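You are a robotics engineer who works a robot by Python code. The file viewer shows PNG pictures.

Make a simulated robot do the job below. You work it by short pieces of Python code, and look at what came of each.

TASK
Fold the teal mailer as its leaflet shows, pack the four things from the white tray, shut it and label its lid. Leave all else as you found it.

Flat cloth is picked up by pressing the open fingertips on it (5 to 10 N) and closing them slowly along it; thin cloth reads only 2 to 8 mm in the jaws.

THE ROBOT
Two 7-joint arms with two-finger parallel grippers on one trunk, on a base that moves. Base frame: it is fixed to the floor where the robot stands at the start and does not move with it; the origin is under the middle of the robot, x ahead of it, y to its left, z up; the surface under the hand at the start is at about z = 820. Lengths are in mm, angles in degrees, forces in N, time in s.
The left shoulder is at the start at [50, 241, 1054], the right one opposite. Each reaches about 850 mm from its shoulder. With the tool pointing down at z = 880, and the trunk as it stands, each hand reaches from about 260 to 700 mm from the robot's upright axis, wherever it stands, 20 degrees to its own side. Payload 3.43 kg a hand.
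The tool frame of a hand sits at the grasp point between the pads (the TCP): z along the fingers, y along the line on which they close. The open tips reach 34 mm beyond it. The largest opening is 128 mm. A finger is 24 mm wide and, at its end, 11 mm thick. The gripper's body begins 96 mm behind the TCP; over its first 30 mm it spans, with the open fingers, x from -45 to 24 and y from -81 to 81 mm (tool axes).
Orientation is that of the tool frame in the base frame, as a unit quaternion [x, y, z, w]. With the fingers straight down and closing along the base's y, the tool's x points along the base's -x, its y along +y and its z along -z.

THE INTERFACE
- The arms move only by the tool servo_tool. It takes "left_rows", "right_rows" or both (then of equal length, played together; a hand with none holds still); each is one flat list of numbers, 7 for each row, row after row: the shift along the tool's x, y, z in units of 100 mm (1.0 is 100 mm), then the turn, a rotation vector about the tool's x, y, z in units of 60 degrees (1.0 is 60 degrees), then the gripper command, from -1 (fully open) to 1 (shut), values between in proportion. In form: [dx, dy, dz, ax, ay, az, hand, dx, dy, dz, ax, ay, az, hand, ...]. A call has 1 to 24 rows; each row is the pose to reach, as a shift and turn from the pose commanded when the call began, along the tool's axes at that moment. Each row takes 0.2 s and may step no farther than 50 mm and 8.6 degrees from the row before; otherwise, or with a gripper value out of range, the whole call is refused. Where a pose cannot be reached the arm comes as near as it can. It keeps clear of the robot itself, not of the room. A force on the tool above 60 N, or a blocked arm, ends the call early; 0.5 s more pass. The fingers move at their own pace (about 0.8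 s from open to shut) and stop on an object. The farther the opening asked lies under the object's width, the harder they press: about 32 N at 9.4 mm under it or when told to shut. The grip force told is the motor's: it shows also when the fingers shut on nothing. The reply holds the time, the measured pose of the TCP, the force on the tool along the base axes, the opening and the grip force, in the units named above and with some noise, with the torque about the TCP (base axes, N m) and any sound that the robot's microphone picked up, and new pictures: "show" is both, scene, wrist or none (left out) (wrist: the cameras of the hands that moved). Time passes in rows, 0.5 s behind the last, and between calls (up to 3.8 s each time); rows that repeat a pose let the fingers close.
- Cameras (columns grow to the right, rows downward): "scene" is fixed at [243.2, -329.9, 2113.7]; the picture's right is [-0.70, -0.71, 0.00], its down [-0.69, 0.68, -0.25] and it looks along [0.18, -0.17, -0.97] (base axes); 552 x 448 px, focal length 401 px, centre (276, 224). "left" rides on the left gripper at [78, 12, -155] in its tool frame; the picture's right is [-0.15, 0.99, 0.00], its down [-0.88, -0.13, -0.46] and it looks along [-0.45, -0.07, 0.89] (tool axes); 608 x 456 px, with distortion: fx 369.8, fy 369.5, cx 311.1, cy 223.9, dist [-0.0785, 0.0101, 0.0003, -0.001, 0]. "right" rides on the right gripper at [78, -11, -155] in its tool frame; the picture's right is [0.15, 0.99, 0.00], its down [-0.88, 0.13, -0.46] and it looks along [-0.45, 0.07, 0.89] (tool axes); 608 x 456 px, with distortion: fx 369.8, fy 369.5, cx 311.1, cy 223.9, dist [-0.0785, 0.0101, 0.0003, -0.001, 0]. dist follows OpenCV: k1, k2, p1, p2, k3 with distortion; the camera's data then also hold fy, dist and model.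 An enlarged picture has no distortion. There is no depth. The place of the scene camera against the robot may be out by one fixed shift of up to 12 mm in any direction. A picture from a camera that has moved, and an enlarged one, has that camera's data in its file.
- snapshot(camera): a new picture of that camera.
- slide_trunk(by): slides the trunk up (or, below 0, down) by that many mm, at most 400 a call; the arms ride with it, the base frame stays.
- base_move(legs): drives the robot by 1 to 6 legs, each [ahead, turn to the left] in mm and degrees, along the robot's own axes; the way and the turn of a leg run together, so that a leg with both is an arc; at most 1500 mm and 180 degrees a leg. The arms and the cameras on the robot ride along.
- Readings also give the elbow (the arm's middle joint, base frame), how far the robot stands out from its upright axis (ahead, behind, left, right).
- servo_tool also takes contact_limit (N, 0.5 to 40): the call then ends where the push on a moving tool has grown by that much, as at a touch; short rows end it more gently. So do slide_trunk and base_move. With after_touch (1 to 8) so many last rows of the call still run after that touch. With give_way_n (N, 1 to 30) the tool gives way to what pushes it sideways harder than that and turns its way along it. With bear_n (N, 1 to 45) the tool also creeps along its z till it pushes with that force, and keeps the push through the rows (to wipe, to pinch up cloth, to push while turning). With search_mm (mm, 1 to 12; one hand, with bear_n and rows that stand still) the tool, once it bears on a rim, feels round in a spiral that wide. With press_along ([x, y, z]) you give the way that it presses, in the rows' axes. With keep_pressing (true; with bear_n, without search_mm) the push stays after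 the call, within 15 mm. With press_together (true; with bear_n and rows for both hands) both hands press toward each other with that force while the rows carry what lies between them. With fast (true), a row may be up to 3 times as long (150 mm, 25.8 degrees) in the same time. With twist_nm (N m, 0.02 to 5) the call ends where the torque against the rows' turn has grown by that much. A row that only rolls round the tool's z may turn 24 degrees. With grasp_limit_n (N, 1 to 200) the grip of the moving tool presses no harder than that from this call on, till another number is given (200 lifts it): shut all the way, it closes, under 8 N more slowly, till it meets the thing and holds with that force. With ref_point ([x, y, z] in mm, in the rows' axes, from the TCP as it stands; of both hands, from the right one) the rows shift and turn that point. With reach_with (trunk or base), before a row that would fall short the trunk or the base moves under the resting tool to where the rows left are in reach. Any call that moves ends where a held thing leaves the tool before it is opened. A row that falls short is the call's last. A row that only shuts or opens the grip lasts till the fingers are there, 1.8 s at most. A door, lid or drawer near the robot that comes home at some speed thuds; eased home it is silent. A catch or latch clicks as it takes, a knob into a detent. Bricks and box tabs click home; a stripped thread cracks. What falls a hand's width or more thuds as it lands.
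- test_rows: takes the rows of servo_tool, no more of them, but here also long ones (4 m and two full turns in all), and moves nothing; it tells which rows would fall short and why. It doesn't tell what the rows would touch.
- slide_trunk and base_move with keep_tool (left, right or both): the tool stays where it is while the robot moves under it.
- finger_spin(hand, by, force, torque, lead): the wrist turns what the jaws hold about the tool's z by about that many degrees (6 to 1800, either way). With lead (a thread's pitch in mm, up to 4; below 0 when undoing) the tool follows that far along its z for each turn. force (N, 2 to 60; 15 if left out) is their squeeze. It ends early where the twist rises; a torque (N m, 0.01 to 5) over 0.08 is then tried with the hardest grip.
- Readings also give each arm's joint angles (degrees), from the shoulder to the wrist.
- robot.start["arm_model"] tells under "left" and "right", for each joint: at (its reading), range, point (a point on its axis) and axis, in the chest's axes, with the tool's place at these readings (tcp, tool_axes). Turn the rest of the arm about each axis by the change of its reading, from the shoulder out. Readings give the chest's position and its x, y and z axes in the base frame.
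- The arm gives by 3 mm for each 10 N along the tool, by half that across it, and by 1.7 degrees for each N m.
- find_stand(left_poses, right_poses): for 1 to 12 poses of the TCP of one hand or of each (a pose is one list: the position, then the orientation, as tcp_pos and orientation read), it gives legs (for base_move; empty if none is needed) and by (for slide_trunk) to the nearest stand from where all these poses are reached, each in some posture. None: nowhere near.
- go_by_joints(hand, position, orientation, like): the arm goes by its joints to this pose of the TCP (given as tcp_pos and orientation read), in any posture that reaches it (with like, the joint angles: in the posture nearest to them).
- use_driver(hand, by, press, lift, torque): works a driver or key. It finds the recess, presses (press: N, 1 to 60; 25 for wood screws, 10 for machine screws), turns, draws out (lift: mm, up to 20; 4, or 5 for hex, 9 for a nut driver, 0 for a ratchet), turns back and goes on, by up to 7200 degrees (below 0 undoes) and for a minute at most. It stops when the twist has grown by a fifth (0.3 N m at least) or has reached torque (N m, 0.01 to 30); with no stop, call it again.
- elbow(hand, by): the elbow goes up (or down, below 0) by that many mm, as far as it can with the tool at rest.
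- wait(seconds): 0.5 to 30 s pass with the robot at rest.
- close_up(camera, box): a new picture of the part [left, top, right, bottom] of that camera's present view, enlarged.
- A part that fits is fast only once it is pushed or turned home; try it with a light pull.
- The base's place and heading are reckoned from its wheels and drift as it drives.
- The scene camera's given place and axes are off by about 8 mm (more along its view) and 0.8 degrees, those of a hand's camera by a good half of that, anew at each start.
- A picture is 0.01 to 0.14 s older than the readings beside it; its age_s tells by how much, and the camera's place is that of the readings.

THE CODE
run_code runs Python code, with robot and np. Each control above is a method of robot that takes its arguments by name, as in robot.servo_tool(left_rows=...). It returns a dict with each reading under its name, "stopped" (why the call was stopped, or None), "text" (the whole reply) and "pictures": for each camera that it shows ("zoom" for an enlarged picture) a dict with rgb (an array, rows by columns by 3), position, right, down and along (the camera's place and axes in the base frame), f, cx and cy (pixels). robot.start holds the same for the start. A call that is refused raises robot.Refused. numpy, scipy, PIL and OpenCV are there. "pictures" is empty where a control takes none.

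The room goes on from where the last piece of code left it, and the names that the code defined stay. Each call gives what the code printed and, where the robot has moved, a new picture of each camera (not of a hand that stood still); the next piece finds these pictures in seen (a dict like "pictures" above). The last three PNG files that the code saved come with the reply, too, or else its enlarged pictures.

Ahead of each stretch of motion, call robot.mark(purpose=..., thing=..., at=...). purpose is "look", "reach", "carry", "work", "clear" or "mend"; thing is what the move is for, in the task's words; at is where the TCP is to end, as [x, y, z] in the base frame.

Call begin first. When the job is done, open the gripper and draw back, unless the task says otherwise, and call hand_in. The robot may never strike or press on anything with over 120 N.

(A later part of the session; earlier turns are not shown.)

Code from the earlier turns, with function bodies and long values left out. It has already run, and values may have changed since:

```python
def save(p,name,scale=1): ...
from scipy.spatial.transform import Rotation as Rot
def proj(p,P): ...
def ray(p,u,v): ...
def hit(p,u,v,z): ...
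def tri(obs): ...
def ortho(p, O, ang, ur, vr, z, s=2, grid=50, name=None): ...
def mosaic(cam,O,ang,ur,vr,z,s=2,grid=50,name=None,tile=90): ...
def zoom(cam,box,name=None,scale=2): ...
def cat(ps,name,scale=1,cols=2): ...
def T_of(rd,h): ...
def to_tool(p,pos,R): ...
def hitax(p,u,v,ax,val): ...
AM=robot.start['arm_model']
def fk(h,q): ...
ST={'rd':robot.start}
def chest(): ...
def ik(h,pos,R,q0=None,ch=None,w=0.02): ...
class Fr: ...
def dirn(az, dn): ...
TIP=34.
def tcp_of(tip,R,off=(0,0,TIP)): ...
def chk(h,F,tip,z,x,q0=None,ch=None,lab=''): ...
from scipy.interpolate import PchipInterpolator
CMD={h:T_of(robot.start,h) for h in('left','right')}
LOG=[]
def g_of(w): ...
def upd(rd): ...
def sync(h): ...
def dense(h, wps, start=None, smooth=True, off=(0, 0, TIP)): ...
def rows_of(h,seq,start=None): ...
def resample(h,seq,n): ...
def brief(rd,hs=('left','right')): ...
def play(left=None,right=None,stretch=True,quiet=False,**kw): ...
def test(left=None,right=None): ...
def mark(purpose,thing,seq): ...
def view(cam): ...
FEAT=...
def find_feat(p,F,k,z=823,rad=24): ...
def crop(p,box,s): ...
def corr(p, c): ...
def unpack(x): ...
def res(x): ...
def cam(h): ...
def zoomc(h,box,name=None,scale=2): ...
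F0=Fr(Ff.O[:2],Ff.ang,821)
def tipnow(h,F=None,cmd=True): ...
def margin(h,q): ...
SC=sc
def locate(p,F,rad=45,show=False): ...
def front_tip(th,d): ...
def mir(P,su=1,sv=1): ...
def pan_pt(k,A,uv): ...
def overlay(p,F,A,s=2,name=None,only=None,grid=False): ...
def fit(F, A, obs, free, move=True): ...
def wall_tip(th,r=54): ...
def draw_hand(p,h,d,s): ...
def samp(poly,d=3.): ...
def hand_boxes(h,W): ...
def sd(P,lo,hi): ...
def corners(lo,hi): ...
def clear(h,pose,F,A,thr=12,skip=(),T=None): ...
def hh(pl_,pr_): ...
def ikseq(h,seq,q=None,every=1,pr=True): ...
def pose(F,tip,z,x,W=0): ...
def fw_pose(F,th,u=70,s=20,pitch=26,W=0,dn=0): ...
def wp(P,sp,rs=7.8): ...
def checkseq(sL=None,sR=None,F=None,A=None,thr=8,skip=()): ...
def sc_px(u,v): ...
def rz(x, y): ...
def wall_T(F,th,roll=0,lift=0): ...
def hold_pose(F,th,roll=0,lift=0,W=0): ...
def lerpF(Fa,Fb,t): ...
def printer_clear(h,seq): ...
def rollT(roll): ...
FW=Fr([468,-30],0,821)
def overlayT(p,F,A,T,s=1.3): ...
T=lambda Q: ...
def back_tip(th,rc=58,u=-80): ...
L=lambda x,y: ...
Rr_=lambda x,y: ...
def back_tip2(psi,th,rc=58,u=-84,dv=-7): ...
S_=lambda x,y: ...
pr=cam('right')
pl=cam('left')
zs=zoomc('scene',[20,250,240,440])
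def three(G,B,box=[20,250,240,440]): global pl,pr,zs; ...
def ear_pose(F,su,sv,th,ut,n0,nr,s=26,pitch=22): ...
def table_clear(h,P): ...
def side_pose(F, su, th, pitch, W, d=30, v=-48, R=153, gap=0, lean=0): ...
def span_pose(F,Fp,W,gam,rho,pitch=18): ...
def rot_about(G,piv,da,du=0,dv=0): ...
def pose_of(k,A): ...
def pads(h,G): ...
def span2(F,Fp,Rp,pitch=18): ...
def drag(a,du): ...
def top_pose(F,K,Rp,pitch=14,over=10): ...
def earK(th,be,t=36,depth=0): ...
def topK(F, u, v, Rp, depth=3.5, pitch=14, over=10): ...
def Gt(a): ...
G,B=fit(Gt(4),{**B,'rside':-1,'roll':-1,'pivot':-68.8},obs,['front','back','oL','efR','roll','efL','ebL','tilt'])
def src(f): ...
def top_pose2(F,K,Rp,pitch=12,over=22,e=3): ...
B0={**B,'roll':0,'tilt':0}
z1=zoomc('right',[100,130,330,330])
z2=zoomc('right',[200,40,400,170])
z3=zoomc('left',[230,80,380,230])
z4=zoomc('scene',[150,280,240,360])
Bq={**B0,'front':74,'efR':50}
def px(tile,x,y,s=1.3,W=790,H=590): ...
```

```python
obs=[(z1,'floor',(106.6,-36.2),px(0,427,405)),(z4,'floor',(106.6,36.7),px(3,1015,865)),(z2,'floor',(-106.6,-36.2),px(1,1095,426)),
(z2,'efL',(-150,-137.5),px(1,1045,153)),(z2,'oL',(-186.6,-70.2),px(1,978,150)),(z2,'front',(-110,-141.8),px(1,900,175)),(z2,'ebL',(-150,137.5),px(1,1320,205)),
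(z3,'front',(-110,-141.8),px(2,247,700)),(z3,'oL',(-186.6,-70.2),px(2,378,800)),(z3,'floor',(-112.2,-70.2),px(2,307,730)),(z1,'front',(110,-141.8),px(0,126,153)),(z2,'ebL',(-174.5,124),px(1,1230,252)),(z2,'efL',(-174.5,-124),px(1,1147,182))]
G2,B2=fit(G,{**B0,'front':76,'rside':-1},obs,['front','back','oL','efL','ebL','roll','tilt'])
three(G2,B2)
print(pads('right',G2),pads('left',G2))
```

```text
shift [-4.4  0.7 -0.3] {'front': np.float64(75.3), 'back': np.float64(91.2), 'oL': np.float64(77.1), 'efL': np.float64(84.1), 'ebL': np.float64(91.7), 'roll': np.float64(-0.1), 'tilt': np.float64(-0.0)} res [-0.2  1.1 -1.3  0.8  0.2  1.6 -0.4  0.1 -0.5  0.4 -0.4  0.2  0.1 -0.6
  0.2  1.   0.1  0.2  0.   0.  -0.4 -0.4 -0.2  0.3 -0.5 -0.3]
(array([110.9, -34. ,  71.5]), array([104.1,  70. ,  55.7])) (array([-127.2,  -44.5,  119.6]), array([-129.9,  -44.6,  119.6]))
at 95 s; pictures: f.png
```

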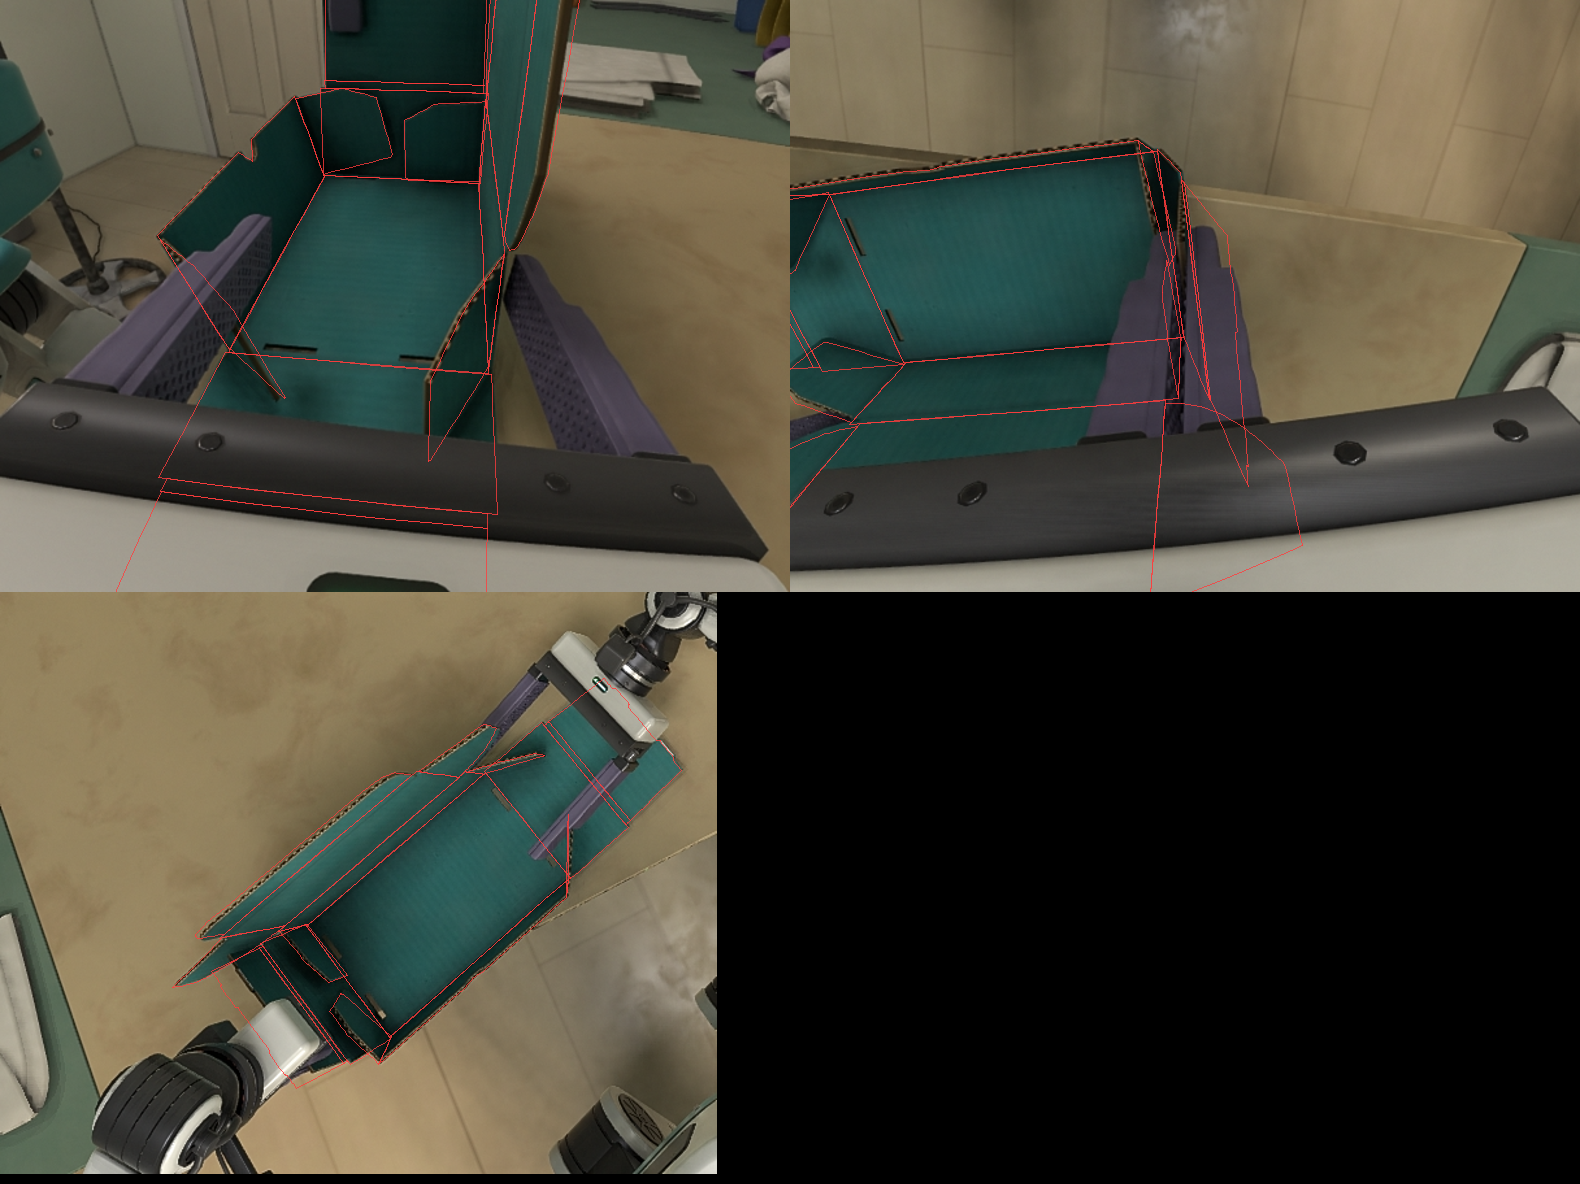

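```python
G,B=G2,{**B2,'sL':13,'roll':0,'tilt':0}
W_=[wp(span2(G,(99,-10,67),(96,72,54),11.5),14,4),wp(span2(G,(76,33,51),(75,72,49),11),14,4),wp(span2(G,(72,60,48),(72,70.6,48),11),8,4)]
Ppin=pose(G,(72,68.8,48),(-np.cos(np.radians(11)),0,-np.sin(np.radians(11))),(0,0,1),0)
W_.append(wp(Ppin,4))
sR=dense('right',W_)+[Ppin]*2
print(len(sR),[round(s[2]) for s in sR]); checkseq(sR=sR,F=G,A=B,thr=3); print(printer_clear('right',sR))
mark('reach','teal mailer back wall',sR); rd=play(right=sR)
print(pads('right',G))
B['ebR']=0;B['back']=90
three(G,B)
```

```text
9 [88, 72, 56, 39, 25, 10, 0, 0, 0]
right n 9 worst err 0.0 min margin 52 end [ 72.  55. -87.  81. -13.  57. -99.] elbow [ 236. -481.  993.] wrist [ 503. -364.  921.]
   0 right [(1.0, 'tip+', 'back'), (1.6, 'tip+', 'ebR')]
   1 right [(2.2, 'tip+', 'back'), (2.9, 'tip+', 'ebR')]
   2 right [(2.5, 'tip+', 'back')]
   3 right [(2.3, 'tip+', 'back')]
   4 right [(-6.4, 'fin-', 'ebR'), (2.5, 'tip+', 'back')]
   5 right [(-9.1, 'fin-', 'ebR'), (1.3, 'tip+', 'back'), (1.4, 'tip+', 'ebR'), (1.9, 'tip-', 'ebR')]
   6 right [(-9.5, 'fin-', 'ebR'), (-4.3, 'tip-', 'ebR'), (-2.5, 'tip-', 'back'), (-0.5, 'tip+', 'back')]
   7 right [(-9.5, 'fin-', 'ebR'), (-4.3, 'tip-', 'ebR'), (-2.5, 'tip-', 'back'), (-0.5, 'tip+', 'back')]
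   8 right [(-9.5, 'fin-', 'ebR'), (-4.3, 'tip-', 'ebR'), (-2.5, 'tip-', 'back'), (-0.5, 'tip+', 'back')]
hands apart (208, 'tip-', 'tip-', 3)
23
t=97.0 stopped=None
  left tip [-138.9  -46.9  119.2] cmd-meas [ 0.3 -1.1 -0.3] dR 1.4 F [-0.6 -3.3  3.5] T [-0.14  0.13 -0.66] w 2.7 gf 32.2 q [ 109.   30.  -84.  100.  -71.  102. -109.]
  right tip [73.6 52.3 49.1] cmd-meas [-4.1 -0.3 -1. ] dR 0.5 F [3.1 1.3 4. ] T [ 0.07 -0.01 -0.05] w 2.9 gf 4.5 q [  72.   55.  -88.   82.  -12.   57. -100.]
   ["right joints allow a turn about the tool's z of: [300.0, -80.0]"]
(array([76.1, 68.2, 49.1]), array([76.1, 71.1, 49.1]))
at 97 s; pictures: scene, right, f.png
```

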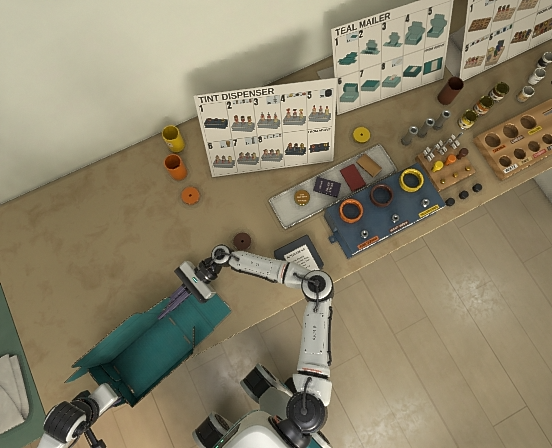

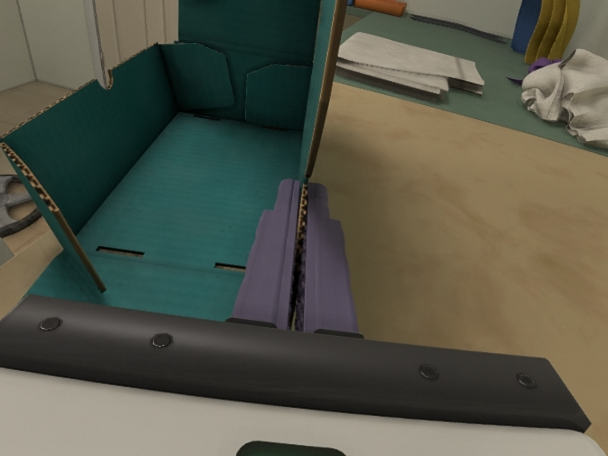

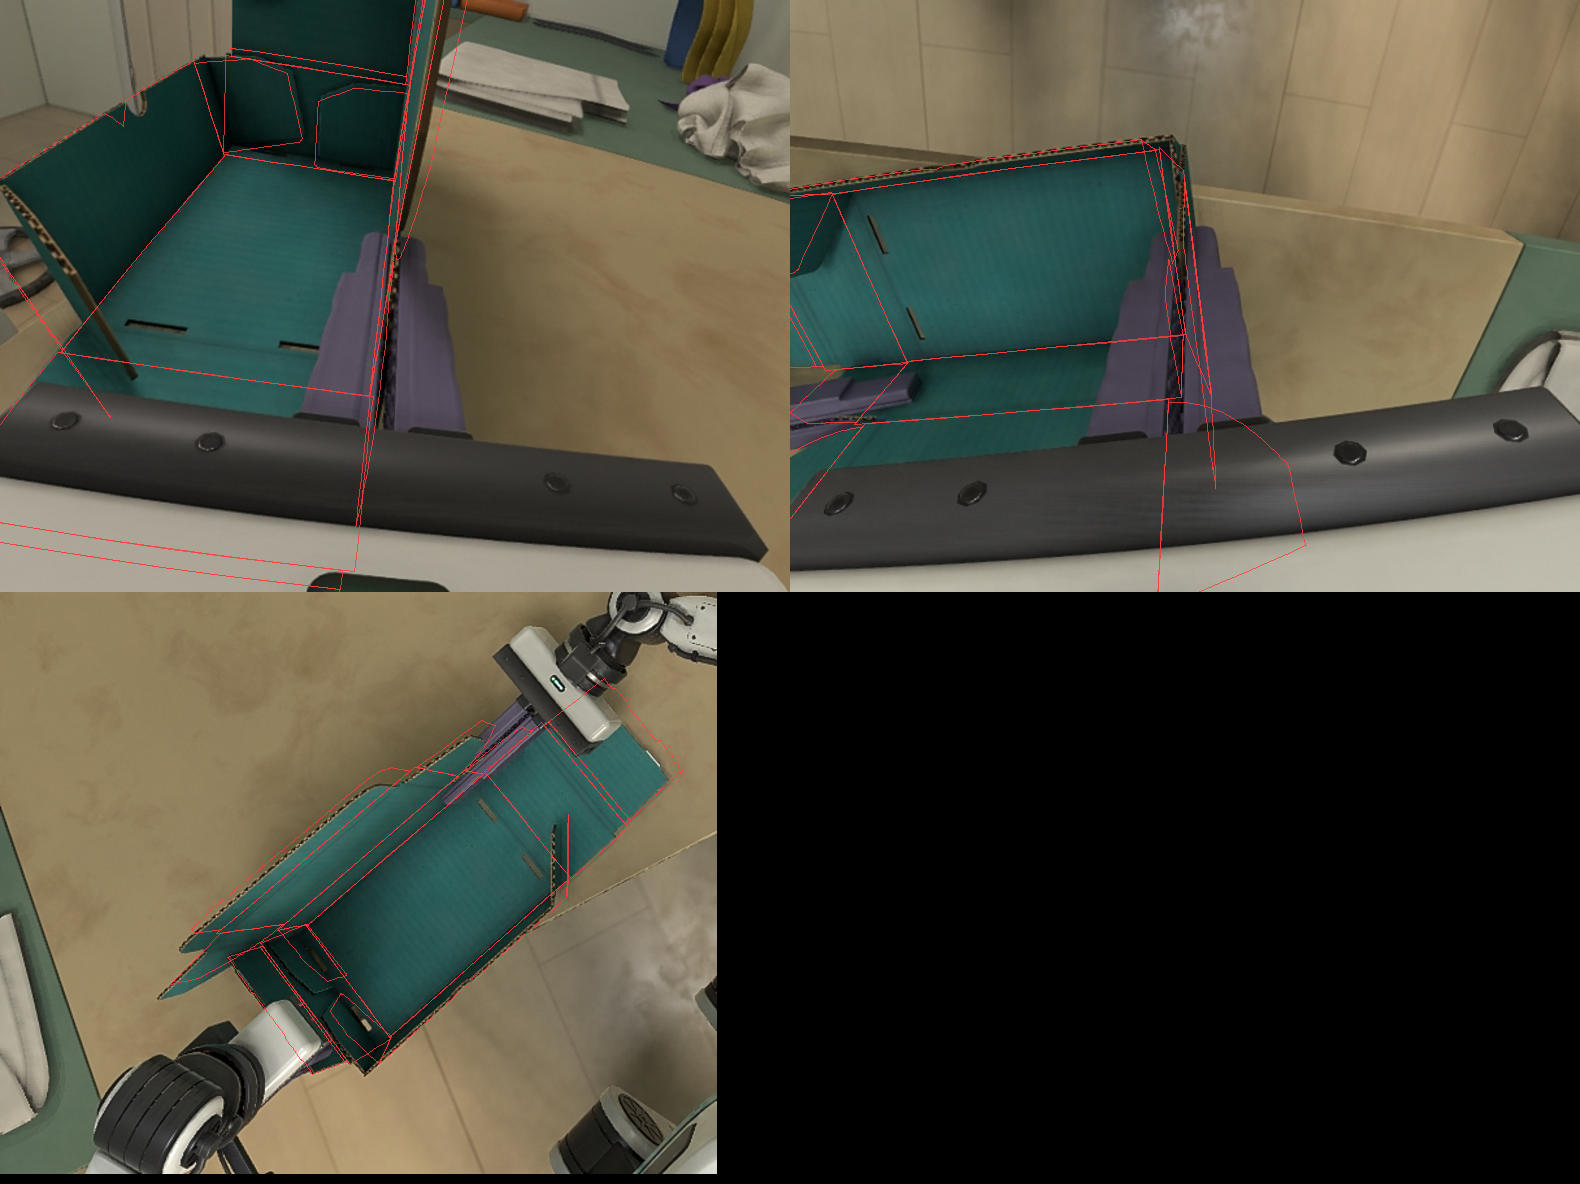

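```python
r_=robot.snapshot(camera='right'); print(r_['text'][:900])
G3=locate(pl,G.shifted(-20,0),rad=25)
z1=zoomc('right',[130,20,330,170]); z3=zoomc('left',[230,80,380,230]); z4=zoomc('scene',[70,330,170,420]);z2=zoomc('right',[50,150,350,330])
cat([overlay(z,G3,{**B,'oL':92,'sL':0},1.3) for z in (z1,z2,z3,z4)],'f.png')
```

```text
taken
[('sRb', array([ 4.4, -0.4])), ('sRf', array([ 4.8, -0.6]))]
shift [ 4.6 -1.2] turn 0.35 vs F0 [-84.2 -84.2   0. ] 14.66
at 97 s; pictures: f.png
```

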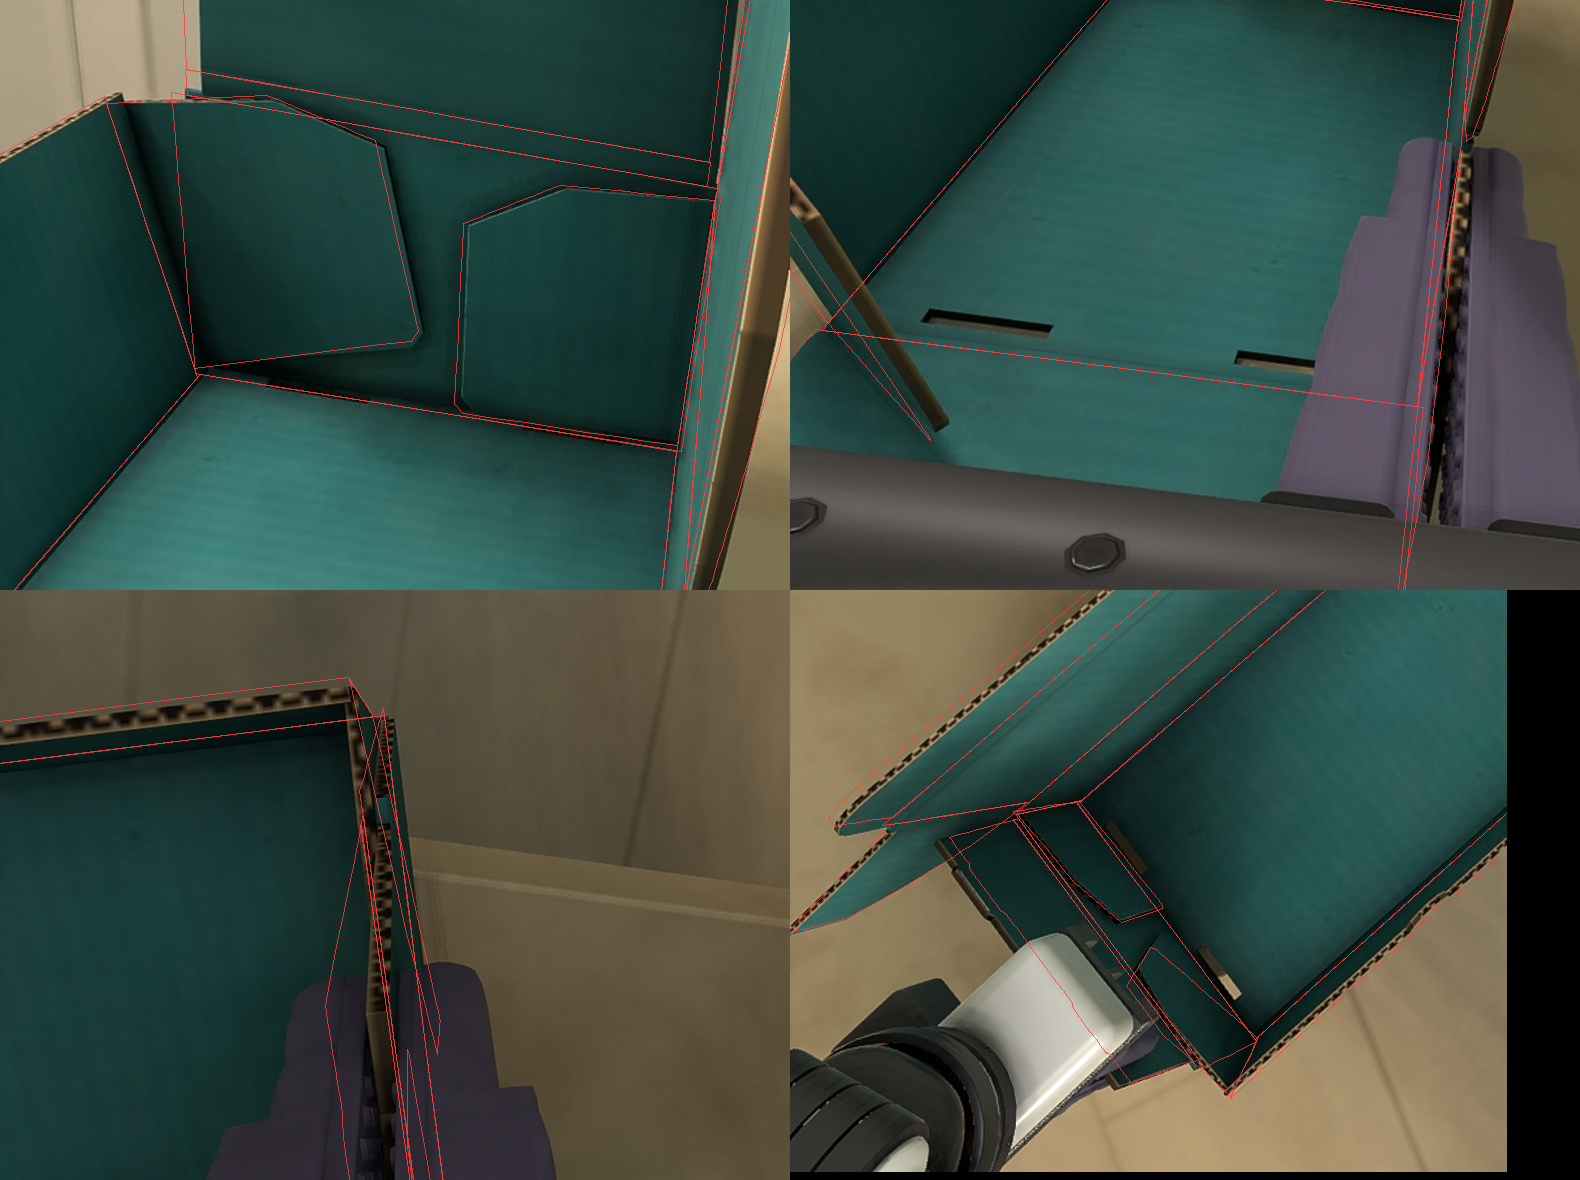

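```python
obs=[(z2,'floor',(106.6,-36.2),px(1,987,324)),(z4,'floor',(-106.6,36.7),px(3,1128,847)),(z4,'floor',(-106.6,-36.2),px(3,1219,971)),
(z1,'efL',(-150,-137.5),px(0,272,100)),(z1,'oL',(-186.6,-70.2),px(0,187,91)),(z1,'front',(-110,-141.8),px(0,120,95)),(z1,'ebL',(-150,137.5),px(0,567,187)),(z1,'ebL',(-174.5,124),px(0,468,226)),(z1,'efL',(-174.5,-124),px(0,385,147)),
(z3,'front',(-110,-141.8),px(2,350,692)),(z3,'oL',(-186.6,-70.2),px(2,381,798)),(z3,'floor',(-112.2,-70.2),px(2,392,718))]
G,B=fit(G3,{**B,'oL':90,'sL':0},obs,['front','back','oL','efL','ebL'])
print(FW.inv(G.O),G.ang,pads('right',G),pads('left',G))
print('corner in F0',F0.inv(G.P(-113,-70,0)),F0.inv(G.P(-113,70,0)),F0.inv(G.P(266,-66,0)))
def lpose(F,Pp,Pf,lean=0,pusher=1):
    # two pad-tip points; the pusher is the +y (pusher=1) finger; fingers as near to straight down as they can, leaned about the closing line
    Pp=np.array(Pp,float);Pf=np.array(Pf,float);y=(Pp-Pf)*pusher;W=np.linalg.norm(y);y/=W
    z=np.array([0,0,-1.]);z=z-y*(z@y);z/=np.linalg.norm(z);z=Rot.from_rotvec(np.radians(lean)*y).apply(z)
    return pose(F,(Pp+Pf)/2,z,np.cross(y,z),W)
KEY=[((-118,-42,120),(-100,-44,120),0,0,77),((-124,-25,120),(-72,-62,118),0,0,77),((-128,-5,116),(-80,-98,92),0,0,77),((-128,8,112),(-104,-97,62),0,0,77),((-128,12,110),(-110,-68,58),0,0,90),
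((-106,3,112),(-112,-68,58),0,25,90),((-88,-10,102),(-112,-68,58),0,55,90),((-70,-20,79),(-112,-68,56),0,90,90),((-59,-28,55),(-112,-68,48),0,120,90),((-75,-42,32),(-112,-67,32),0,150,90),((-92,-46,24),(-113,-54,24),0,168,90)]
for Pp,Pf,ln,ph,fr in KEY:
    P=lpose(G,Pp,Pf,ln); A={**B,'front':fr,'oL':90,'efL':90,'ebL':90,'sL':ph/2,'iL':ph/2}
    print(ph,'W %.0f'%P[2],'z',G.iD(P[1].apply([0,0,1])).round(2),'x',G.iD(P[1].apply([1,0,0])).round(2),clear('left',P,G,A,thr=12))
```

```text
shift [-0.6  1.5 -0.2] {'front': np.float64(75.8), 'back': np.float64(90.4), 'oL': np.float64(90.0), 'efL': np.float64(88.2), 'ebL': np.float64(92.3)} res [-0.5  2.5 -1.5  0.1 -0.3  0.5  0.7 -0.1 -0.9 -0.  -1.1  0.4 -0.1  0.
  0.2  0.1 -0.6  0.1  1.4  0.3  0.2  0.5 -0.9 -0.2]
[-22.65358653 -10.97661349   0.        ] -3.4604419912856392 (array([92.2, 67.6, 49.1]), array([92.3, 70.5, 49.1])) (array([-112.6,  -42.8,  119.2]), array([-115.3,  -42.9,  119.2]))
corner in F0 [-177.08435252 -178.85850639    0.        ] [-212.0877748   -43.30497295    0.        ] [188.87832952 -80.22628368   0.        ]
0 W 18 z [ 0.  0. -1.] x [-0.11 -0.99  0.  ] [(3.3, 'tip+', 'iL'), (9.7, 'tip-', 'iL'), (10.2, 'fin+', 'iL')]
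0 W 64 z [-0.03  0.02 -1.  ] x [-0.58 -0.81  0.  ] [(2.9, 'tip+', 'iL')]
0 W 107 z [-0.1   0.2  -0.97] x [-0.89 -0.46  0.  ] [(0.0, 'tip+', 'iL'), (6.6, 'fin+', 'iL')]
0 W 119 z [-0.09  0.41 -0.91] x [-0.97 -0.22  0.  ] [(-1.2, 'tip+', 'iL'), (-0.3, 'fin+', 'iL'), (10.1, 'tip-', 'front')]
0 W 97 z [-0.12  0.52 -0.84] x [-0.98 -0.22 -0.  ] [(-2.7, 'fin+', 'iL'), (-2.7, 'tip-', 'front'), (-2.1, 'tip-', 'oL'), (-1.7, 'tip+', 'iL'), (-1.5, 'tip-', 'efL'), (10.3, 'tip-', 'sL')]
25 W 89 z [ 0.05  0.6  -0.8 ] x [-1.    0.08  0.  ] [(-2.5, 'tip-', 'oL'), (-2.2, 'tip+', 'iL'), (-1.3, 'tip-', 'efL'), (-1.1, 'tip-', 'front'), (11.0, 'tip-', 'sL')]
55 W 77 z [ 0.22  0.53 -0.82] x [-0.92  0.38  0.  ] [(-2.4, 'tip-', 'oL'), (-1.5, 'tip+', 'iL'), (-0.8, 'tip-', 'efL'), (-0.7, 'tip-', 'front'), (10.4, 'tip-', 'sL')]
90 W 68 z [ 0.22  0.26 -0.94] x [-0.75  0.66  0.  ] [(-2.4, 'tip-', 'oL'), (-2.0, 'tip+', 'iL'), (-0.5, 'tip-', 'front'), (-0.4, 'tip-', 'efL'), (6.7, 'tip-', 'sL'), (10.9, 'tip-', 'iL')]
120 W 67 z [ 0.08  0.06 -0.99] x [-0.6  0.8 -0. ] [(-2.5, 'tip-', 'oL'), (-0.6, 'tip+', 'iL'), (-0.1, 'tip-', 'efL'), (-0.1, 'tip-', 'front'), (2.6, 'tip-', 'sL'), (7.2, 'tip-', 'iL')]
150 W 45 z [ 0.  0. -1.] x [-0.56  0.83  0.  ] [(-3.2, 'tip-', 'oL'), (-1.1, 'tip+', 'iL'), (-0.9, 'tip-', 'sL'), (-0.6, 'tip-', 'efL'), (-0.6, 'tip-', 'front'), (0.9, 'fin-', 'oL'), (0.9, 'fin-', 'sL'), (2.4, 'fin-', 'front'), (4.0, 'fin-', 'iL'), (4.0, 'tip-', 'iL'), (4.1, 'fin-', 'efL')]
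168 W 22 z [ 0.  0. -1.] x [-0.36  0.93  0.  ] [(-3.7, 'fin-', 'sL'), (-3.5, 'fin-', 'oL'), (-3.4, 'tip-', 'oL'), (-2.1, 'tip-', 'efL'), (-2.0, 'fin-', 'efL'), (-1.7, 'tip+', 'iL'), (1.4, 'fin-', 'iL'), (1.7, 'fin-', 'front'), (1.7, 'tip-', 'front'), (2.6, 'tip-', 'iL'), (4.7, 'tip-', 'sL'), (7.3, 'fin+', 'iL'), (8.8, 'fin+', 'sL'), (10.4, 'fin+', 'front'), (10.5, 'tip+', 'front'), (10.7, 'tip+', 'sL')]
at 97 s; pictures: none, as the robot has not moved
```

```python
def two_pt(h,F,keys,fn,mm=12,deg=7.6,lead=1):
    # keys: rows of numbers, interpolated smoothly; fn makes a pose from one; last number of each key: mm per row
    K=np.array([k[:-1] for k in keys],float);sp=np.array([k[-1] for k in keys],float);t=np.arange(len(K));f=PchipInterpolator(t,K)
    tt=np.linspace(0,t[-1],40*len(K));Ps=[fn(F,f(x)) for x in tt]
    pad=lambda P,s:P[0]+P[1].apply([0,s*P[2]/2,TIP])
    c=[0]
    for i in range(1,len(Ps)):
        a,b=Ps[i-1],Ps[i];d=max(np.linalg.norm(pad(a,s)-pad(b,s)) for s in(1,-1))
        c.append(c[-1]+max(d/sp[int(np.ceil(tt[i]-1e-9))],np.degrees((a[1]*b[1].inv()).magnitude())/deg,1e-6))
    n=int(np.ceil(c[-1]));ts=np.interp(np.linspace(0,c[-1],n+1)[1:],c,tt);S=[fn(F,f(x)) for x in ts]
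    return [(S[i][0],S[i][1],S[min(i+lead,n-1)][2]) for i in range(n)],ts
fL=lambda F,k:lpose(F,k[:3],k[3:6],k[6])
p0,R0=CMD['left'];c0=G.inv(p0+R0.apply([0,0,TIP]));y0=G.iD(R0.apply([0,1,0]));print(c0,y0)
keys=[(*(c0+7*y0),*(c0-7*y0),0,20),(-125,-27,120,-74,-60,118,0,25),(-131,-5,116,-82,-98,92,0,25),(-133,8,112,-104,-98,62,0,18),(-132,12,110,-109,-67.5,58,0,9),(-106,3,112,-111.5,-67,58,0,9)]
sL,ts=two_pt('left',G,keys,fL)
sL=[(p0,R0,14)]+sL
print(len(sL),ts.round(1),[round(s[2]) for s in sL])
A={**B,'oL':89}
checkseq(sL=sL,F=G,A=A,thr=4); test(left=sL)
```

```text
[-113.43557841  -43.95042382  118.89417423] [-9.98176710e-01 -6.03593953e-02 -6.12323400e-17]
19 [0.1 0.3 0.5 0.8 1.  1.2 1.4 1.6 2.  2.4 2.8 3.3 3.5 3.7 4.1 4.5 4.8 5. ] [14, 29, 41, 54, 62, 69, 79, 92, 107, 113, 119, 118, 111, 104, 97, 93, 91, 89, 89]
left n 19 worst err 0.1 min margin 2 end [ 144.   31. -125.  138. -102.   57. -170.] elbow [ 223.  385. 1266.] wrist [ 269.  126. 1120.]
   0 left [(3.7, 'tip+', 'iL')]
   9 left [(1.9, 'tip+', 'iL')]
   10 left [(1.2, 'tip+', 'iL')]
   11 left [(0.0, 'tip+', 'iL'), (1.0, 'fin+', 'iL')]
   12 left [(-0.8, 'fin+', 'iL'), (-0.3, 'tip+', 'iL'), (1.8, 'tip-', 'front')]
   13 left [(-4.6, 'tip-', 'front'), (-2.7, 'tip-', 'efL'), (-1.4, 'fin+', 'iL'), (-1.0, 'tip+', 'iL')]
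   14 left [(-6.7, 'tip-', 'front'), (-6.6, 'tip-', 'efL'), (-2.2, 'fin+', 'iL'), (-1.3, 'tip+', 'iL')]
   15 left [(-6.6, 'tip-', 'efL'), (-3.3, 'fin+', 'iL'), (-3.3, 'tip-', 'oL'), (-2.3, 'tip-', 'front')]
   16 left [(-6.6, 'tip+', 'iL'), (-6.5, 'tip-', 'efL'), (-4.4, 'fin+', 'iL'), (-3.5, 'tip-', 'oL')]
   17 left [(-6.7, 'tip+', 'iL'), (-6.6, 'tip-', 'efL'), (-4.5, 'fin+', 'iL'), (-3.7, 'tip-', 'front')]
   18 left [(-6.6, 'tip-', 'efL'), (-5.9, 'tip+', 'iL'), (-5.6, 'tip-', 'front'), (-5.0, 'fin+', 'iL')]
hands apart (189, 'tip-', 'tip-', 4)
every row is in reach
at 97 s; pictures: scene
```

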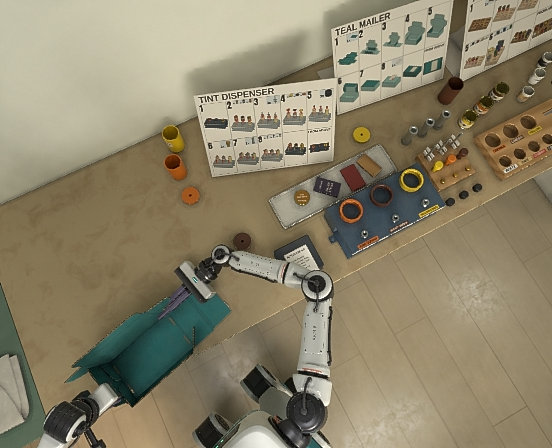

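```python
print(AM['left']['axis'][6],AM['left']['tool_axes'],AM['left']['at'])
print([l for rd in LOG for l in rd['text'].split('\n') if 'left joints allow' in l][-3:])
keys2=keys+[(-88,-10,102,-112,-67,58,0,10),(-70,-20,79,-112,-67,56,0,10),(-59,-28,55,-112,-67,48,0,10),(-75,-42,32,-112,-67,32,0,10),(-92,-46,24,-113,-54,24,0,10),(-103,-45,22,-113.4,-45,22,0,10)]
s2,ts=two_pt('left',G,keys2,fL)
q=np.array(ST['rd']['left_joint angles'])
for s,t in zip(s2,ts):
    q,e,pts=ik('left',s[0],s[1],q); print('%.1f'%t,q.round(0),'%.1f'%e)
r=test(left=s2)
```

```text
[-0.0006, 0.0002, 1.0] [[-1.0, -0.0006, -0.0006], [-0.0006, 1.0, -0.0002], [0.0006, -0.0002, -1.0]] [98.57, 28.25, -74.02, 98.87, -78.96, 108.38, -106.5]
["left joints allow a turn about the tool's z of: [70.0, -310.0]", "left joints allow a turn about the tool's z of: [60.0, -310.0]", "left joints allow a turn about the tool's z of: [60.0, -310.0]"]
0.1 [ 108.   29.  -84.   99.  -72.  103. -115.] 0.0
0.3 [ 108.   28.  -84.   99.  -72.  103. -122.] 0.0
0.5 [ 108.   28.  -83.   99.  -73.  104. -129.] 0.0
0.8 [ 107.   27.  -82.   99.  -73.  104. -135.] 0.0
1.0 [ 107.   27.  -82.   99.  -74.  104. -143.] 0.0
1.2 [ 107.   27.  -81.  101.  -75.  104. -149.] 0.0
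1.4 [ 107.   27.  -81.  103.  -77.  105. -154.] 0.0
1.6 [ 107.   28.  -81.  107.  -79.  104. -159.] 0.0
2.0 [ 107.   28.  -82.  112.  -82.  103. -162.] 0.0
2.4 [ 107.   29.  -83.  117.  -87.  102. -163.] 0.0
2.8 [ 106.   31.  -84.  123.  -93.  100. -166.] 0.0
3.3 [ 106.   33.  -85.  126.  -96.   99. -167.] 0.0
3.5 [ 106.   32.  -86.  126.  -98.   99. -166.] 0.0
3.7 [ 106.   31.  -87.  127. -101.  100. -164.] 0.0
4.1 [ 106.   31.  -88.  128. -103.  100. -163.] 0.0
4.5 [ 106.   34.  -88.  132. -106.   97. -168.] 0.0
4.7 [ 119.   36. -101.  135. -105.   83. -170.] 0.0
5.0 [ 144.   31. -125.  138. -102.   57. -170.] 0.1
5.4 [ 161.   20. -144.  140. -103.   32. -170.] 0.0
5.8 [ 160.   21. -145.  141. -110.   28. -170.] 14.1
6.2 [ 158.   20. -145.  141. -115.   26. -170.] 34.6
6.5 [ 157.   16. -145.  141. -117.   23. -170.] 57.7
6.8 [ 158.   11. -145.  140. -118.   20. -170.] 81.0
7.1 [ 159.    4. -145.  140. -118.   15. -170.] 103.3
7.4 [ 163.   -5. -145.  139. -117.    9. -170.] 122.1
7.8 [ 168.  -14. -145.  138. -116.    1. -170.] 134.9
8.1 [ 168.  -21. -145.  122. -162.  -26. -124.] 119.9
8.4 [ 168.  -21. -145.  122. -162.  -27. -125.] 120.5
8.7 [ 168.  -21. -145.  123. -162.  -28. -126.] 121.3
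9.1 [ 168.  -21. -145.  124. -162.  -27. -125.] 122.5
9.5 [ 168.  -21. -145.  125. -162.  -26. -129.] 125.5
9.9 [ 168.  -21. -145.  126. -162.  -25. -137.] 128.4
10.3 [ 168.  -21. -145.  126. -162.  -24. -144.] 131.6
10.7 [ 168.  -21. -145.  126. -162.  -24. -152.] 133.8
11.0 [ 168.  -21. -145.  126. -162.  -24. -160.] 135.7
left hand would fall short: row 14, 15, 16, 17, 18, 19, 20, 21, 22, 23, 24 (row 14: joint 3, 7 at its end (1 is at the shoulder); short by 1.0 mm and 6.0 degrees; another posture of the arm reaches the last pose; with reach_with the robot looks for a place from which the rows are in reach)
at 97 s; pictures: scene
```

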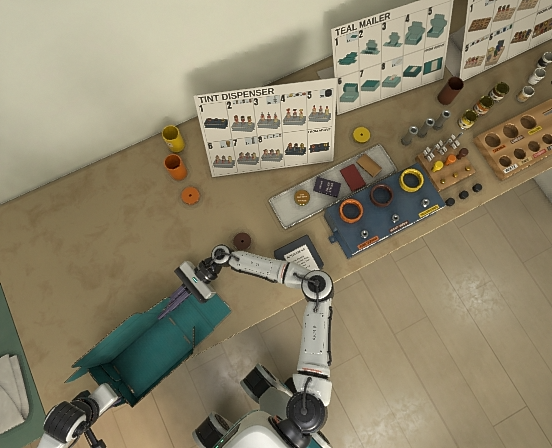

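```python
fL=lambda F,k:lpose(F,k[:3],k[3:6],k[6],pusher=-1)
keys=[(*(c0-7*y0),*(c0+7*y0),0,20),(-85,-25,149,-120,-44,136,0,25),(-110,10,166,-126,-46,140,0,25),(-141,18,167,-129,-50,140,0,25),(-138,24,136,-129,-57,104,0,25),(-135,26,120,-122,-92,84,0,25),(-135,24,110,-106,-97,63,0,22),(-133,34,106,-109,-67.5,61,0,9),(-107,28,108,-111.5,-67,61,0,9)]
keysB=[keys[-1],(-88,14,99,-112,-67,60,0,10),(-70,-10,79,-112,-67,58,0,10),(-59,-26,55,-112,-67,48,0,10),(-75,-42,32,-112,-67,32,0,10),(-92,-46,24,-113,-54,24,0,10),(-103,-45,22,-113.4,-45,22,0,10)]
sL,ts=two_pt('left',G,keys,fL)
sL=[(p0,R0,14)]+sL
print(len(sL),ts.round(1),[round(s[2]) for s in sL])
A={**B,'oL':89}
checkseq(sL=sL,F=G,A=A,thr=8); r=test(left=sL); print([k for k in r])
s2,ts2=two_pt('left',G,keysB,fL)
q=np.array(ST['rd']['left_joint angles'])
for s in (sL+s2)[::2]:
    q,e,pts=ik('left',s[0],s[1],q); print(q.round(0),'%.1f'%e,pts[5].round(0))
r=test(left=sL+s2)
```

```text
26 [0.2 0.4 0.7 0.9 1.1 1.3 1.4 1.5 1.7 1.9 2.1 2.3 2.6 2.9 3.7 4.3 4.8 5.5
 6.2 6.5 6.7 7.1 7.5 7.8 8. ] [14, 30, 36, 41, 44, 47, 50, 53, 58, 62, 65, 66, 69, 73, 83, 96, 119, 130, 130, 125, 119, 113, 110, 108, 106, 106]
left n 26 worst err 0.0 min margin 13 end [113.  38. -94. 125. -95.  84.  -8.] elbow [ 288.  414. 1150.] wrist [ 325.  116. 1148.]
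   0 left [(3.7, 'tip+', 'iL'), (6.0, 'tip-', 'iL')]
   1 left [(7.4, 'tip+', 'iL')]
   2 left [(4.9, 'tip+', 'iL')]
   3 left [(2.5, 'tip+', 'iL')]
   4 left [(0.8, 'tip+', 'iL')]
   5 left [(-0.4, 'tip+', 'iL')]
   6 left [(-1.3, 'tip+', 'iL')]
   7 left [(-1.3, 'tip+', 'iL')]
   8 left [(-1.2, 'tip+', 'iL')]
   9 left [(-0.8, 'tip+', 'iL')]
   10 left [(-0.9, 'tip+', 'iL')]
   11 left [(-0.6, 'tip+', 'iL')]
   12 left [(-0.2, 'tip+', 'iL')]
   13 left [(-0.6, 'tip+', 'iL')]
   14 left [(-1.6, 'tip+', 'iL')]
   15 left [(-0.1, 'tip+', 'iL')]
   16 left [(7.8, 'tip+', 'iL')]
   17 left [(6.9, 'tip-', 'iL')]
   18 left [(4.9, 'tip-', 'iL'), (5.9, 'tip+', 'front'), (6.4, 'fin-', 'iL'), (7.8, 'tip+', 'efL')]
   19 left [(2.1, 'tip+', 'front'), (2.5, 'fin-', 'iL'), (3.0, 'tip-', 'iL'), (5.3, 'tip+', 'efL')]
   20 left [(-4.7, 'tip+', 'front'), (-2.6, 'tip+', 'efL'), (1.9, 'fin-', 'iL'), (2.3, 'tip-', 'iL')]
   21 left [(-6.5, 'tip+', 'efL'), (-4.1, 'tip+', 'front'), (1.1, 'fin-', 'iL'), (1.8, 'tip-', 'iL')]
   22 left [(-6.6, 'tip+', 'efL'), (-3.3, 'tip+', 'oL'), (-0.1, 'fin-', 'iL'), (0.6, 'tip-', 'iL')]
   23 left [(-6.6, 'tip+', 'efL'), (-5.7, 'tip-', 'iL'), (-4.7, 'fin-', 'iL'), (-3.8, 'tip+', 'oL')]
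   24 left [(-6.7, 'tip-', 'iL'), (-6.4, 'tip+', 'efL'), (-4.7, 'fin-', 'iL'), (-3.9, 'tip+', 'oL')]
   25 left [(-6.5, 'tip+', 'efL'), (-6.1, 'tip-', 'iL'), (-3.6, 'fin-', 'iL'), (-3.5, 'tip+', 'oL')]
hands apart (189, 'tip-', 'tip-', 25)
every row is in reach
['stopped', 'text', 'every row is in reach', 'pictures']
[ 109.   30.  -84.  100.  -71.  102. -108.] 0.0 [ 420.  109. 1210.]
[ 108.   37.  -81.  103.  -69.   95. -100.] 0.0 [ 414.  149. 1218.]
[108.  42. -80. 108. -71.  89. -87.] 0.0 [ 396.  171. 1221.]
[109.  45. -81. 114. -75.  85. -71.] 0.0 [ 372.  179. 1218.]
[112.  45. -82. 117. -79.  84. -53.] 0.0 [ 352.  170. 1217.]
[115.  43. -84. 118. -83.  87. -36.] 0.0 [ 343.  153. 1220.]
[117.  39. -86. 117. -84.  91. -20.] 0.0 [ 341.  134. 1222.]
[119.  36. -89. 113. -83.  95.  -6.] 0.0 [ 350.  117. 1225.]
[115.  38. -91. 117. -86.  91.  -8.] 0.0 [ 352.  123. 1189.]
[114.  35. -92. 120. -86.  91.   0.] 0.0 [ 341.  108. 1169.]
[114.  33. -94. 120. -90.  91.   6.] 0.0 [ 339.   97. 1157.]
[113.  33. -94. 120. -92.  90.   5.] 0.0 [ 342.   97. 1152.]
[113.  36. -94. 123. -94.  86.  -3.] 0.0 [ 331.  109. 1149.]
[112.  39. -93. 126. -95.  82. -14.] 0.0 [ 325.  123. 1146.]
[110.  41. -92. 125. -93.  79. -26.] 0.0 [ 332.  135. 1146.]
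[108.  42. -91. 122. -88.  79. -41.] 0.0 [ 349.  139. 1147.]
[107.  38. -90. 116. -81.  82. -56.] 0.0 [ 375.  129. 1148.]
[105.  34. -91. 110. -78.  86. -67.] 0.0 [ 397.  109. 1143.]
[105.  31. -92. 107. -77.  89. -72.] 0.0 [ 406.   94. 1133.]
[104.  30. -93. 107. -77.  90. -72.] 0.0 [ 408.   90. 1122.]
[103.  31. -93. 107. -79.  90. -85.] 0.0 [ 413.   97. 1115.]
[ 102.   32.  -93.  106.  -79.   91. -101.] 0.0 [ 417.  102. 1113.]
every row is in reach
at 97 s; pictures: scene
```

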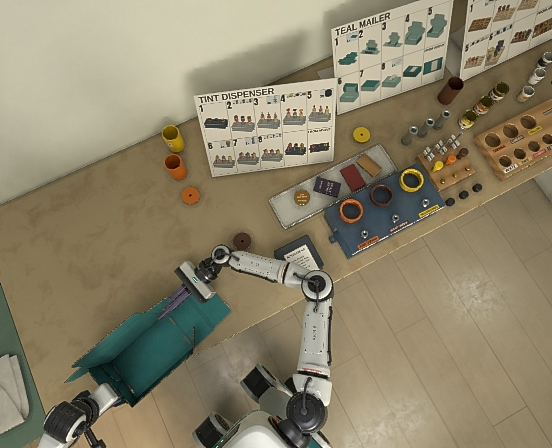

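```python
keys[4]=(-138,20,136,-129,-57,104,0,25); keys[5]=(-135,18,120,-124,-96,84,0,25); keys[6]=(-135,13,110,-108,-100,64,0,22); keys[7]=(-133,30,106,-109,-67.5,61,0,9)
sL,ts=two_pt('left',G,keys,fL); sL=[(p0,R0,14)]+sL
print([round(s[2]) for s in sL],[min([c[0] for c in clear('left',s,G,A,30) if c[2] in('front','efL')]+[30]) for s in sL[14:]])
rd=robot.wait(seconds=0.5); upd(rd); print(rd['right_finger_force'],rd['right_gripper_width'],rd['right_contact_force'])
if rd['right_finger_force']>25:
    mark('work','teal mailer left side wall',sL); rd=play(left=sL)
    print(pads('left',G)); print(rd['right_contact_force'],rd['right_torque'])
    three(G,{**B,'front':90,'sL':25})
```

```text
[14, 30, 37, 41, 44, 47, 50, 54, 58, 63, 65, 67, 70, 76, 81, 97, 118, 124, 123, 119, 115, 110, 108, 107, 106, 106] [30, 29.4, 15.4, 14.9, 8.8, 4.6, -3.1, -6.7, -6.6, -6.4, -6.4, -6.5]
4.6 2.9 [2.0, -3.0, 3.5]
at 98 s; pictures: scene
```

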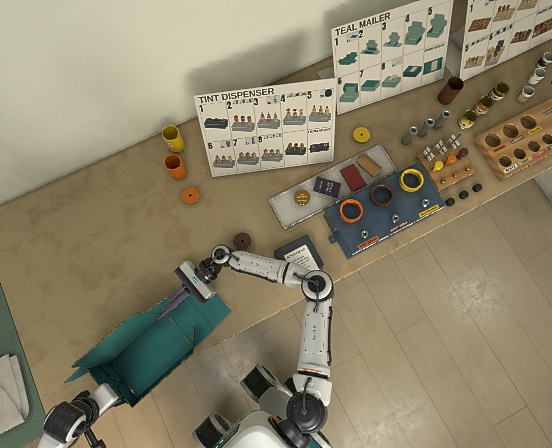

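```python
print([(rd['clock'],rd['right_gripper_width'],rd['right_finger_force']) for rd in LOG if rd['right_gripper_width']<8])
s=[(CMD['right'][0],CMD['right'][1],0)]
mark('reach','teal mailer back wall',s); rd=play(right=s,grasp_limit_n=200)
print(rd['text'][-900:])
```

```text
[(33.1, 6.6, 32.5), (34.3, 2.6, 31.6), (36.2, 2.6, 31.3), (40.0, 2.5, 32.0), (42.2, 2.5, 32.3), (44.8, 2.5, 31.6), (46.1, 2.7, 31.5), (48.5, 2.7, 32.0), (53.5, 2.7, 32.2), (56.4, 2.7, 32.3), (59.7, 2.7, 32.1), (64.6, 2.7, 31.6), (67.9, 2.7, 31.7), (69.0, 2.7, 32.3), (97.0, 2.9, 4.5)]
t=97.8 stopped=None
  left tip [-138.9  -46.9  119.2] cmd-meas [ 0.3 -1.1 -0.3] dR 1.4 F [-1.  -3.1  2.9] T [-0.12  0.11 -0.71] w 2.8 gf 31.5 q [ 109.   30.  -84.  100.  -71.  102. -109.]
  right tip [73.6 52.4 49.1] cmd-meas [-4.1 -0.4 -1. ] dR 0.5 F [3.3 2.7 2.4] T [ 0.09  0.   -0.08] w 2.9 gf 5.3 q [  72.   55.  -88.   82.  -12.   57. -100.]
   ["right joints allow a turn about the tool's z of: [300.0, -80.0]"]
act_force: [-3.1, 1.0, 2.9]
left_mean force: [-3.75, 1.19, 3.63]
left_torque: [0.11, 0.12, -0.71]
left_gripper_width: 2.8
left_finger_force: 31.5
left_joint angles: [108.8, 30.2, -84.3, 99.5, -71.1, 102.1, -109.2]
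left_elbow: [311.5, 377.0, 1143.0]
right_tcp_pos: [518.1, -136.9, 876.5]
right_orientation: [0.562, 0.527, 0.467, -0.433]
right_contact_force: [2.7, -3.3, 2.4]
right_mean force: [2.84, -3.17, 2.54]
right_torque: [0.0, -0.09, -0.08]
right_gripper_width: 2.9
right_finger_force: 5.3
right_joint angles: [72.5, 55.2, -88.1, 82.0, -12.4, 57.0, -99.7]
right_elbow: [236.7, -482.1, 994.5]
right joints allow a turn about the tool's z of: [300.0, -80.0]
trunk travel left (down, up): [-223.0, 178.0]
robot x, y, heading: [-3.1, 2.0, -0.2]
stands out: [576.0, 280.0, 440.0, 545.0]
chest position: [0.1, -0.3, 1051.2]
chest axes: [[1.0, 0.0, 0.0007], [0.0, 1.0, 0.0002], [-0.0007, -0.0002, 1.0]]
at 98 s; pictures: scene
```

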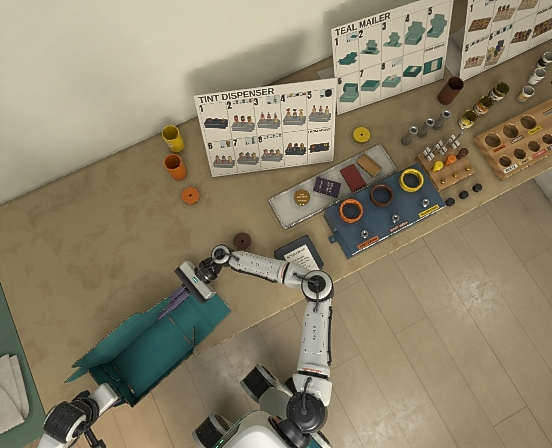

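```python
p_=CMD['right'][0]+G.D([2.5,0.3,0.5])
s=[(p_,CMD['right'][1],7),(p_,CMD['right'][1],0)]
mark('mend','teal mailer back wall',s); rd=play(right=s)
print(pads('right',G))
```

```text
t=98.9 stopped=None
  left tip [-139.1  -46.8  119.2] cmd-meas [ 0.5 -1.2 -0.3] dR 1.4 F [-1.5 -3.7  3.9] T [-0.09  0.09 -0.7 ] w 2.8 gf 31.8 q [ 109.   30.  -84.  100.  -71.  102. -109.]
  right tip [73.9 52.7 49.2] cmd-meas [-1.9 -0.7 -0.5] dR 0.7 F [-1.7  3.3  0.8] T [ 0.11 -0.03 -0.06] w 2.7 gf 31.8 q [  72.   55.  -88.   82.  -12.   58. -100.]
   ["right joints allow a turn about the tool's z of: [300.0, -80.0]"]
(array([92.5, 68. , 49.2]), array([92.5, 70.7, 49.2]))
at 99 s; pictures: scene
```

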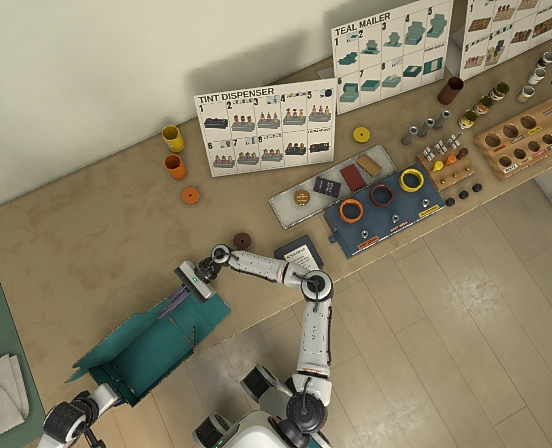

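```python
mark('work','teal mailer left side wall',sL); rd=play(left=sL)
print(pads('left',G))
three(G,{**B,'front':90,'sL':25})
```

```text
t=103.2 stopped=None
  left tip [-148.   -20.7  152.7] cmd-meas [-1.2  0.8  0.6] dR 0.3 F [ 0.1 -0.3  0.6] T [-0.04  0.01  0.03] w 70.1 gf 0.0 q [118.  39. -88. 116. -84.  91. -19.]
  right tip [74.1 50.9 48.8] cmd-meas [-2.1  0.9 -0.2] dR 0.4 F [ 0.1 -0.4  3.9] T [-0.05 -0.02  0.03] w 2.7 gf 31.6 q [  72.   55.  -88.   81.  -12.   58. -100.]
   ["left joints allow a turn about the tool's z of: [150.0, -190.0]"]
t=106.2 stopped=None
  left tip [-133.4  -26.6   94.7] cmd-meas [  0.5   2.2 -10.4] dR 1.1 F [-7.9 -2.6 23.8] T [-0.97  0.26 -0.26] w 105.2 gf 0.1 q [113.  38. -92. 124. -93.  85. -10.]
  right tip [76.6 51.6 49.5] cmd-meas [-4.6  0.1 -0.9] dR 0.7 F [6.3 0.1 3.3] T [0.07 0.04 0.3 ] w 2.5 gf 31.9 q [  72.   55.  -88.   81.  -12.   59. -100.]
   ["left joints allow a turn about the tool's z of: [160.0, -180.0]"]
(array([-107.1,   25.2,  117.1]), array([-112.1,  -69.7,   72.2]))
at 106 s; pictures: scene, right, left, f.png
```

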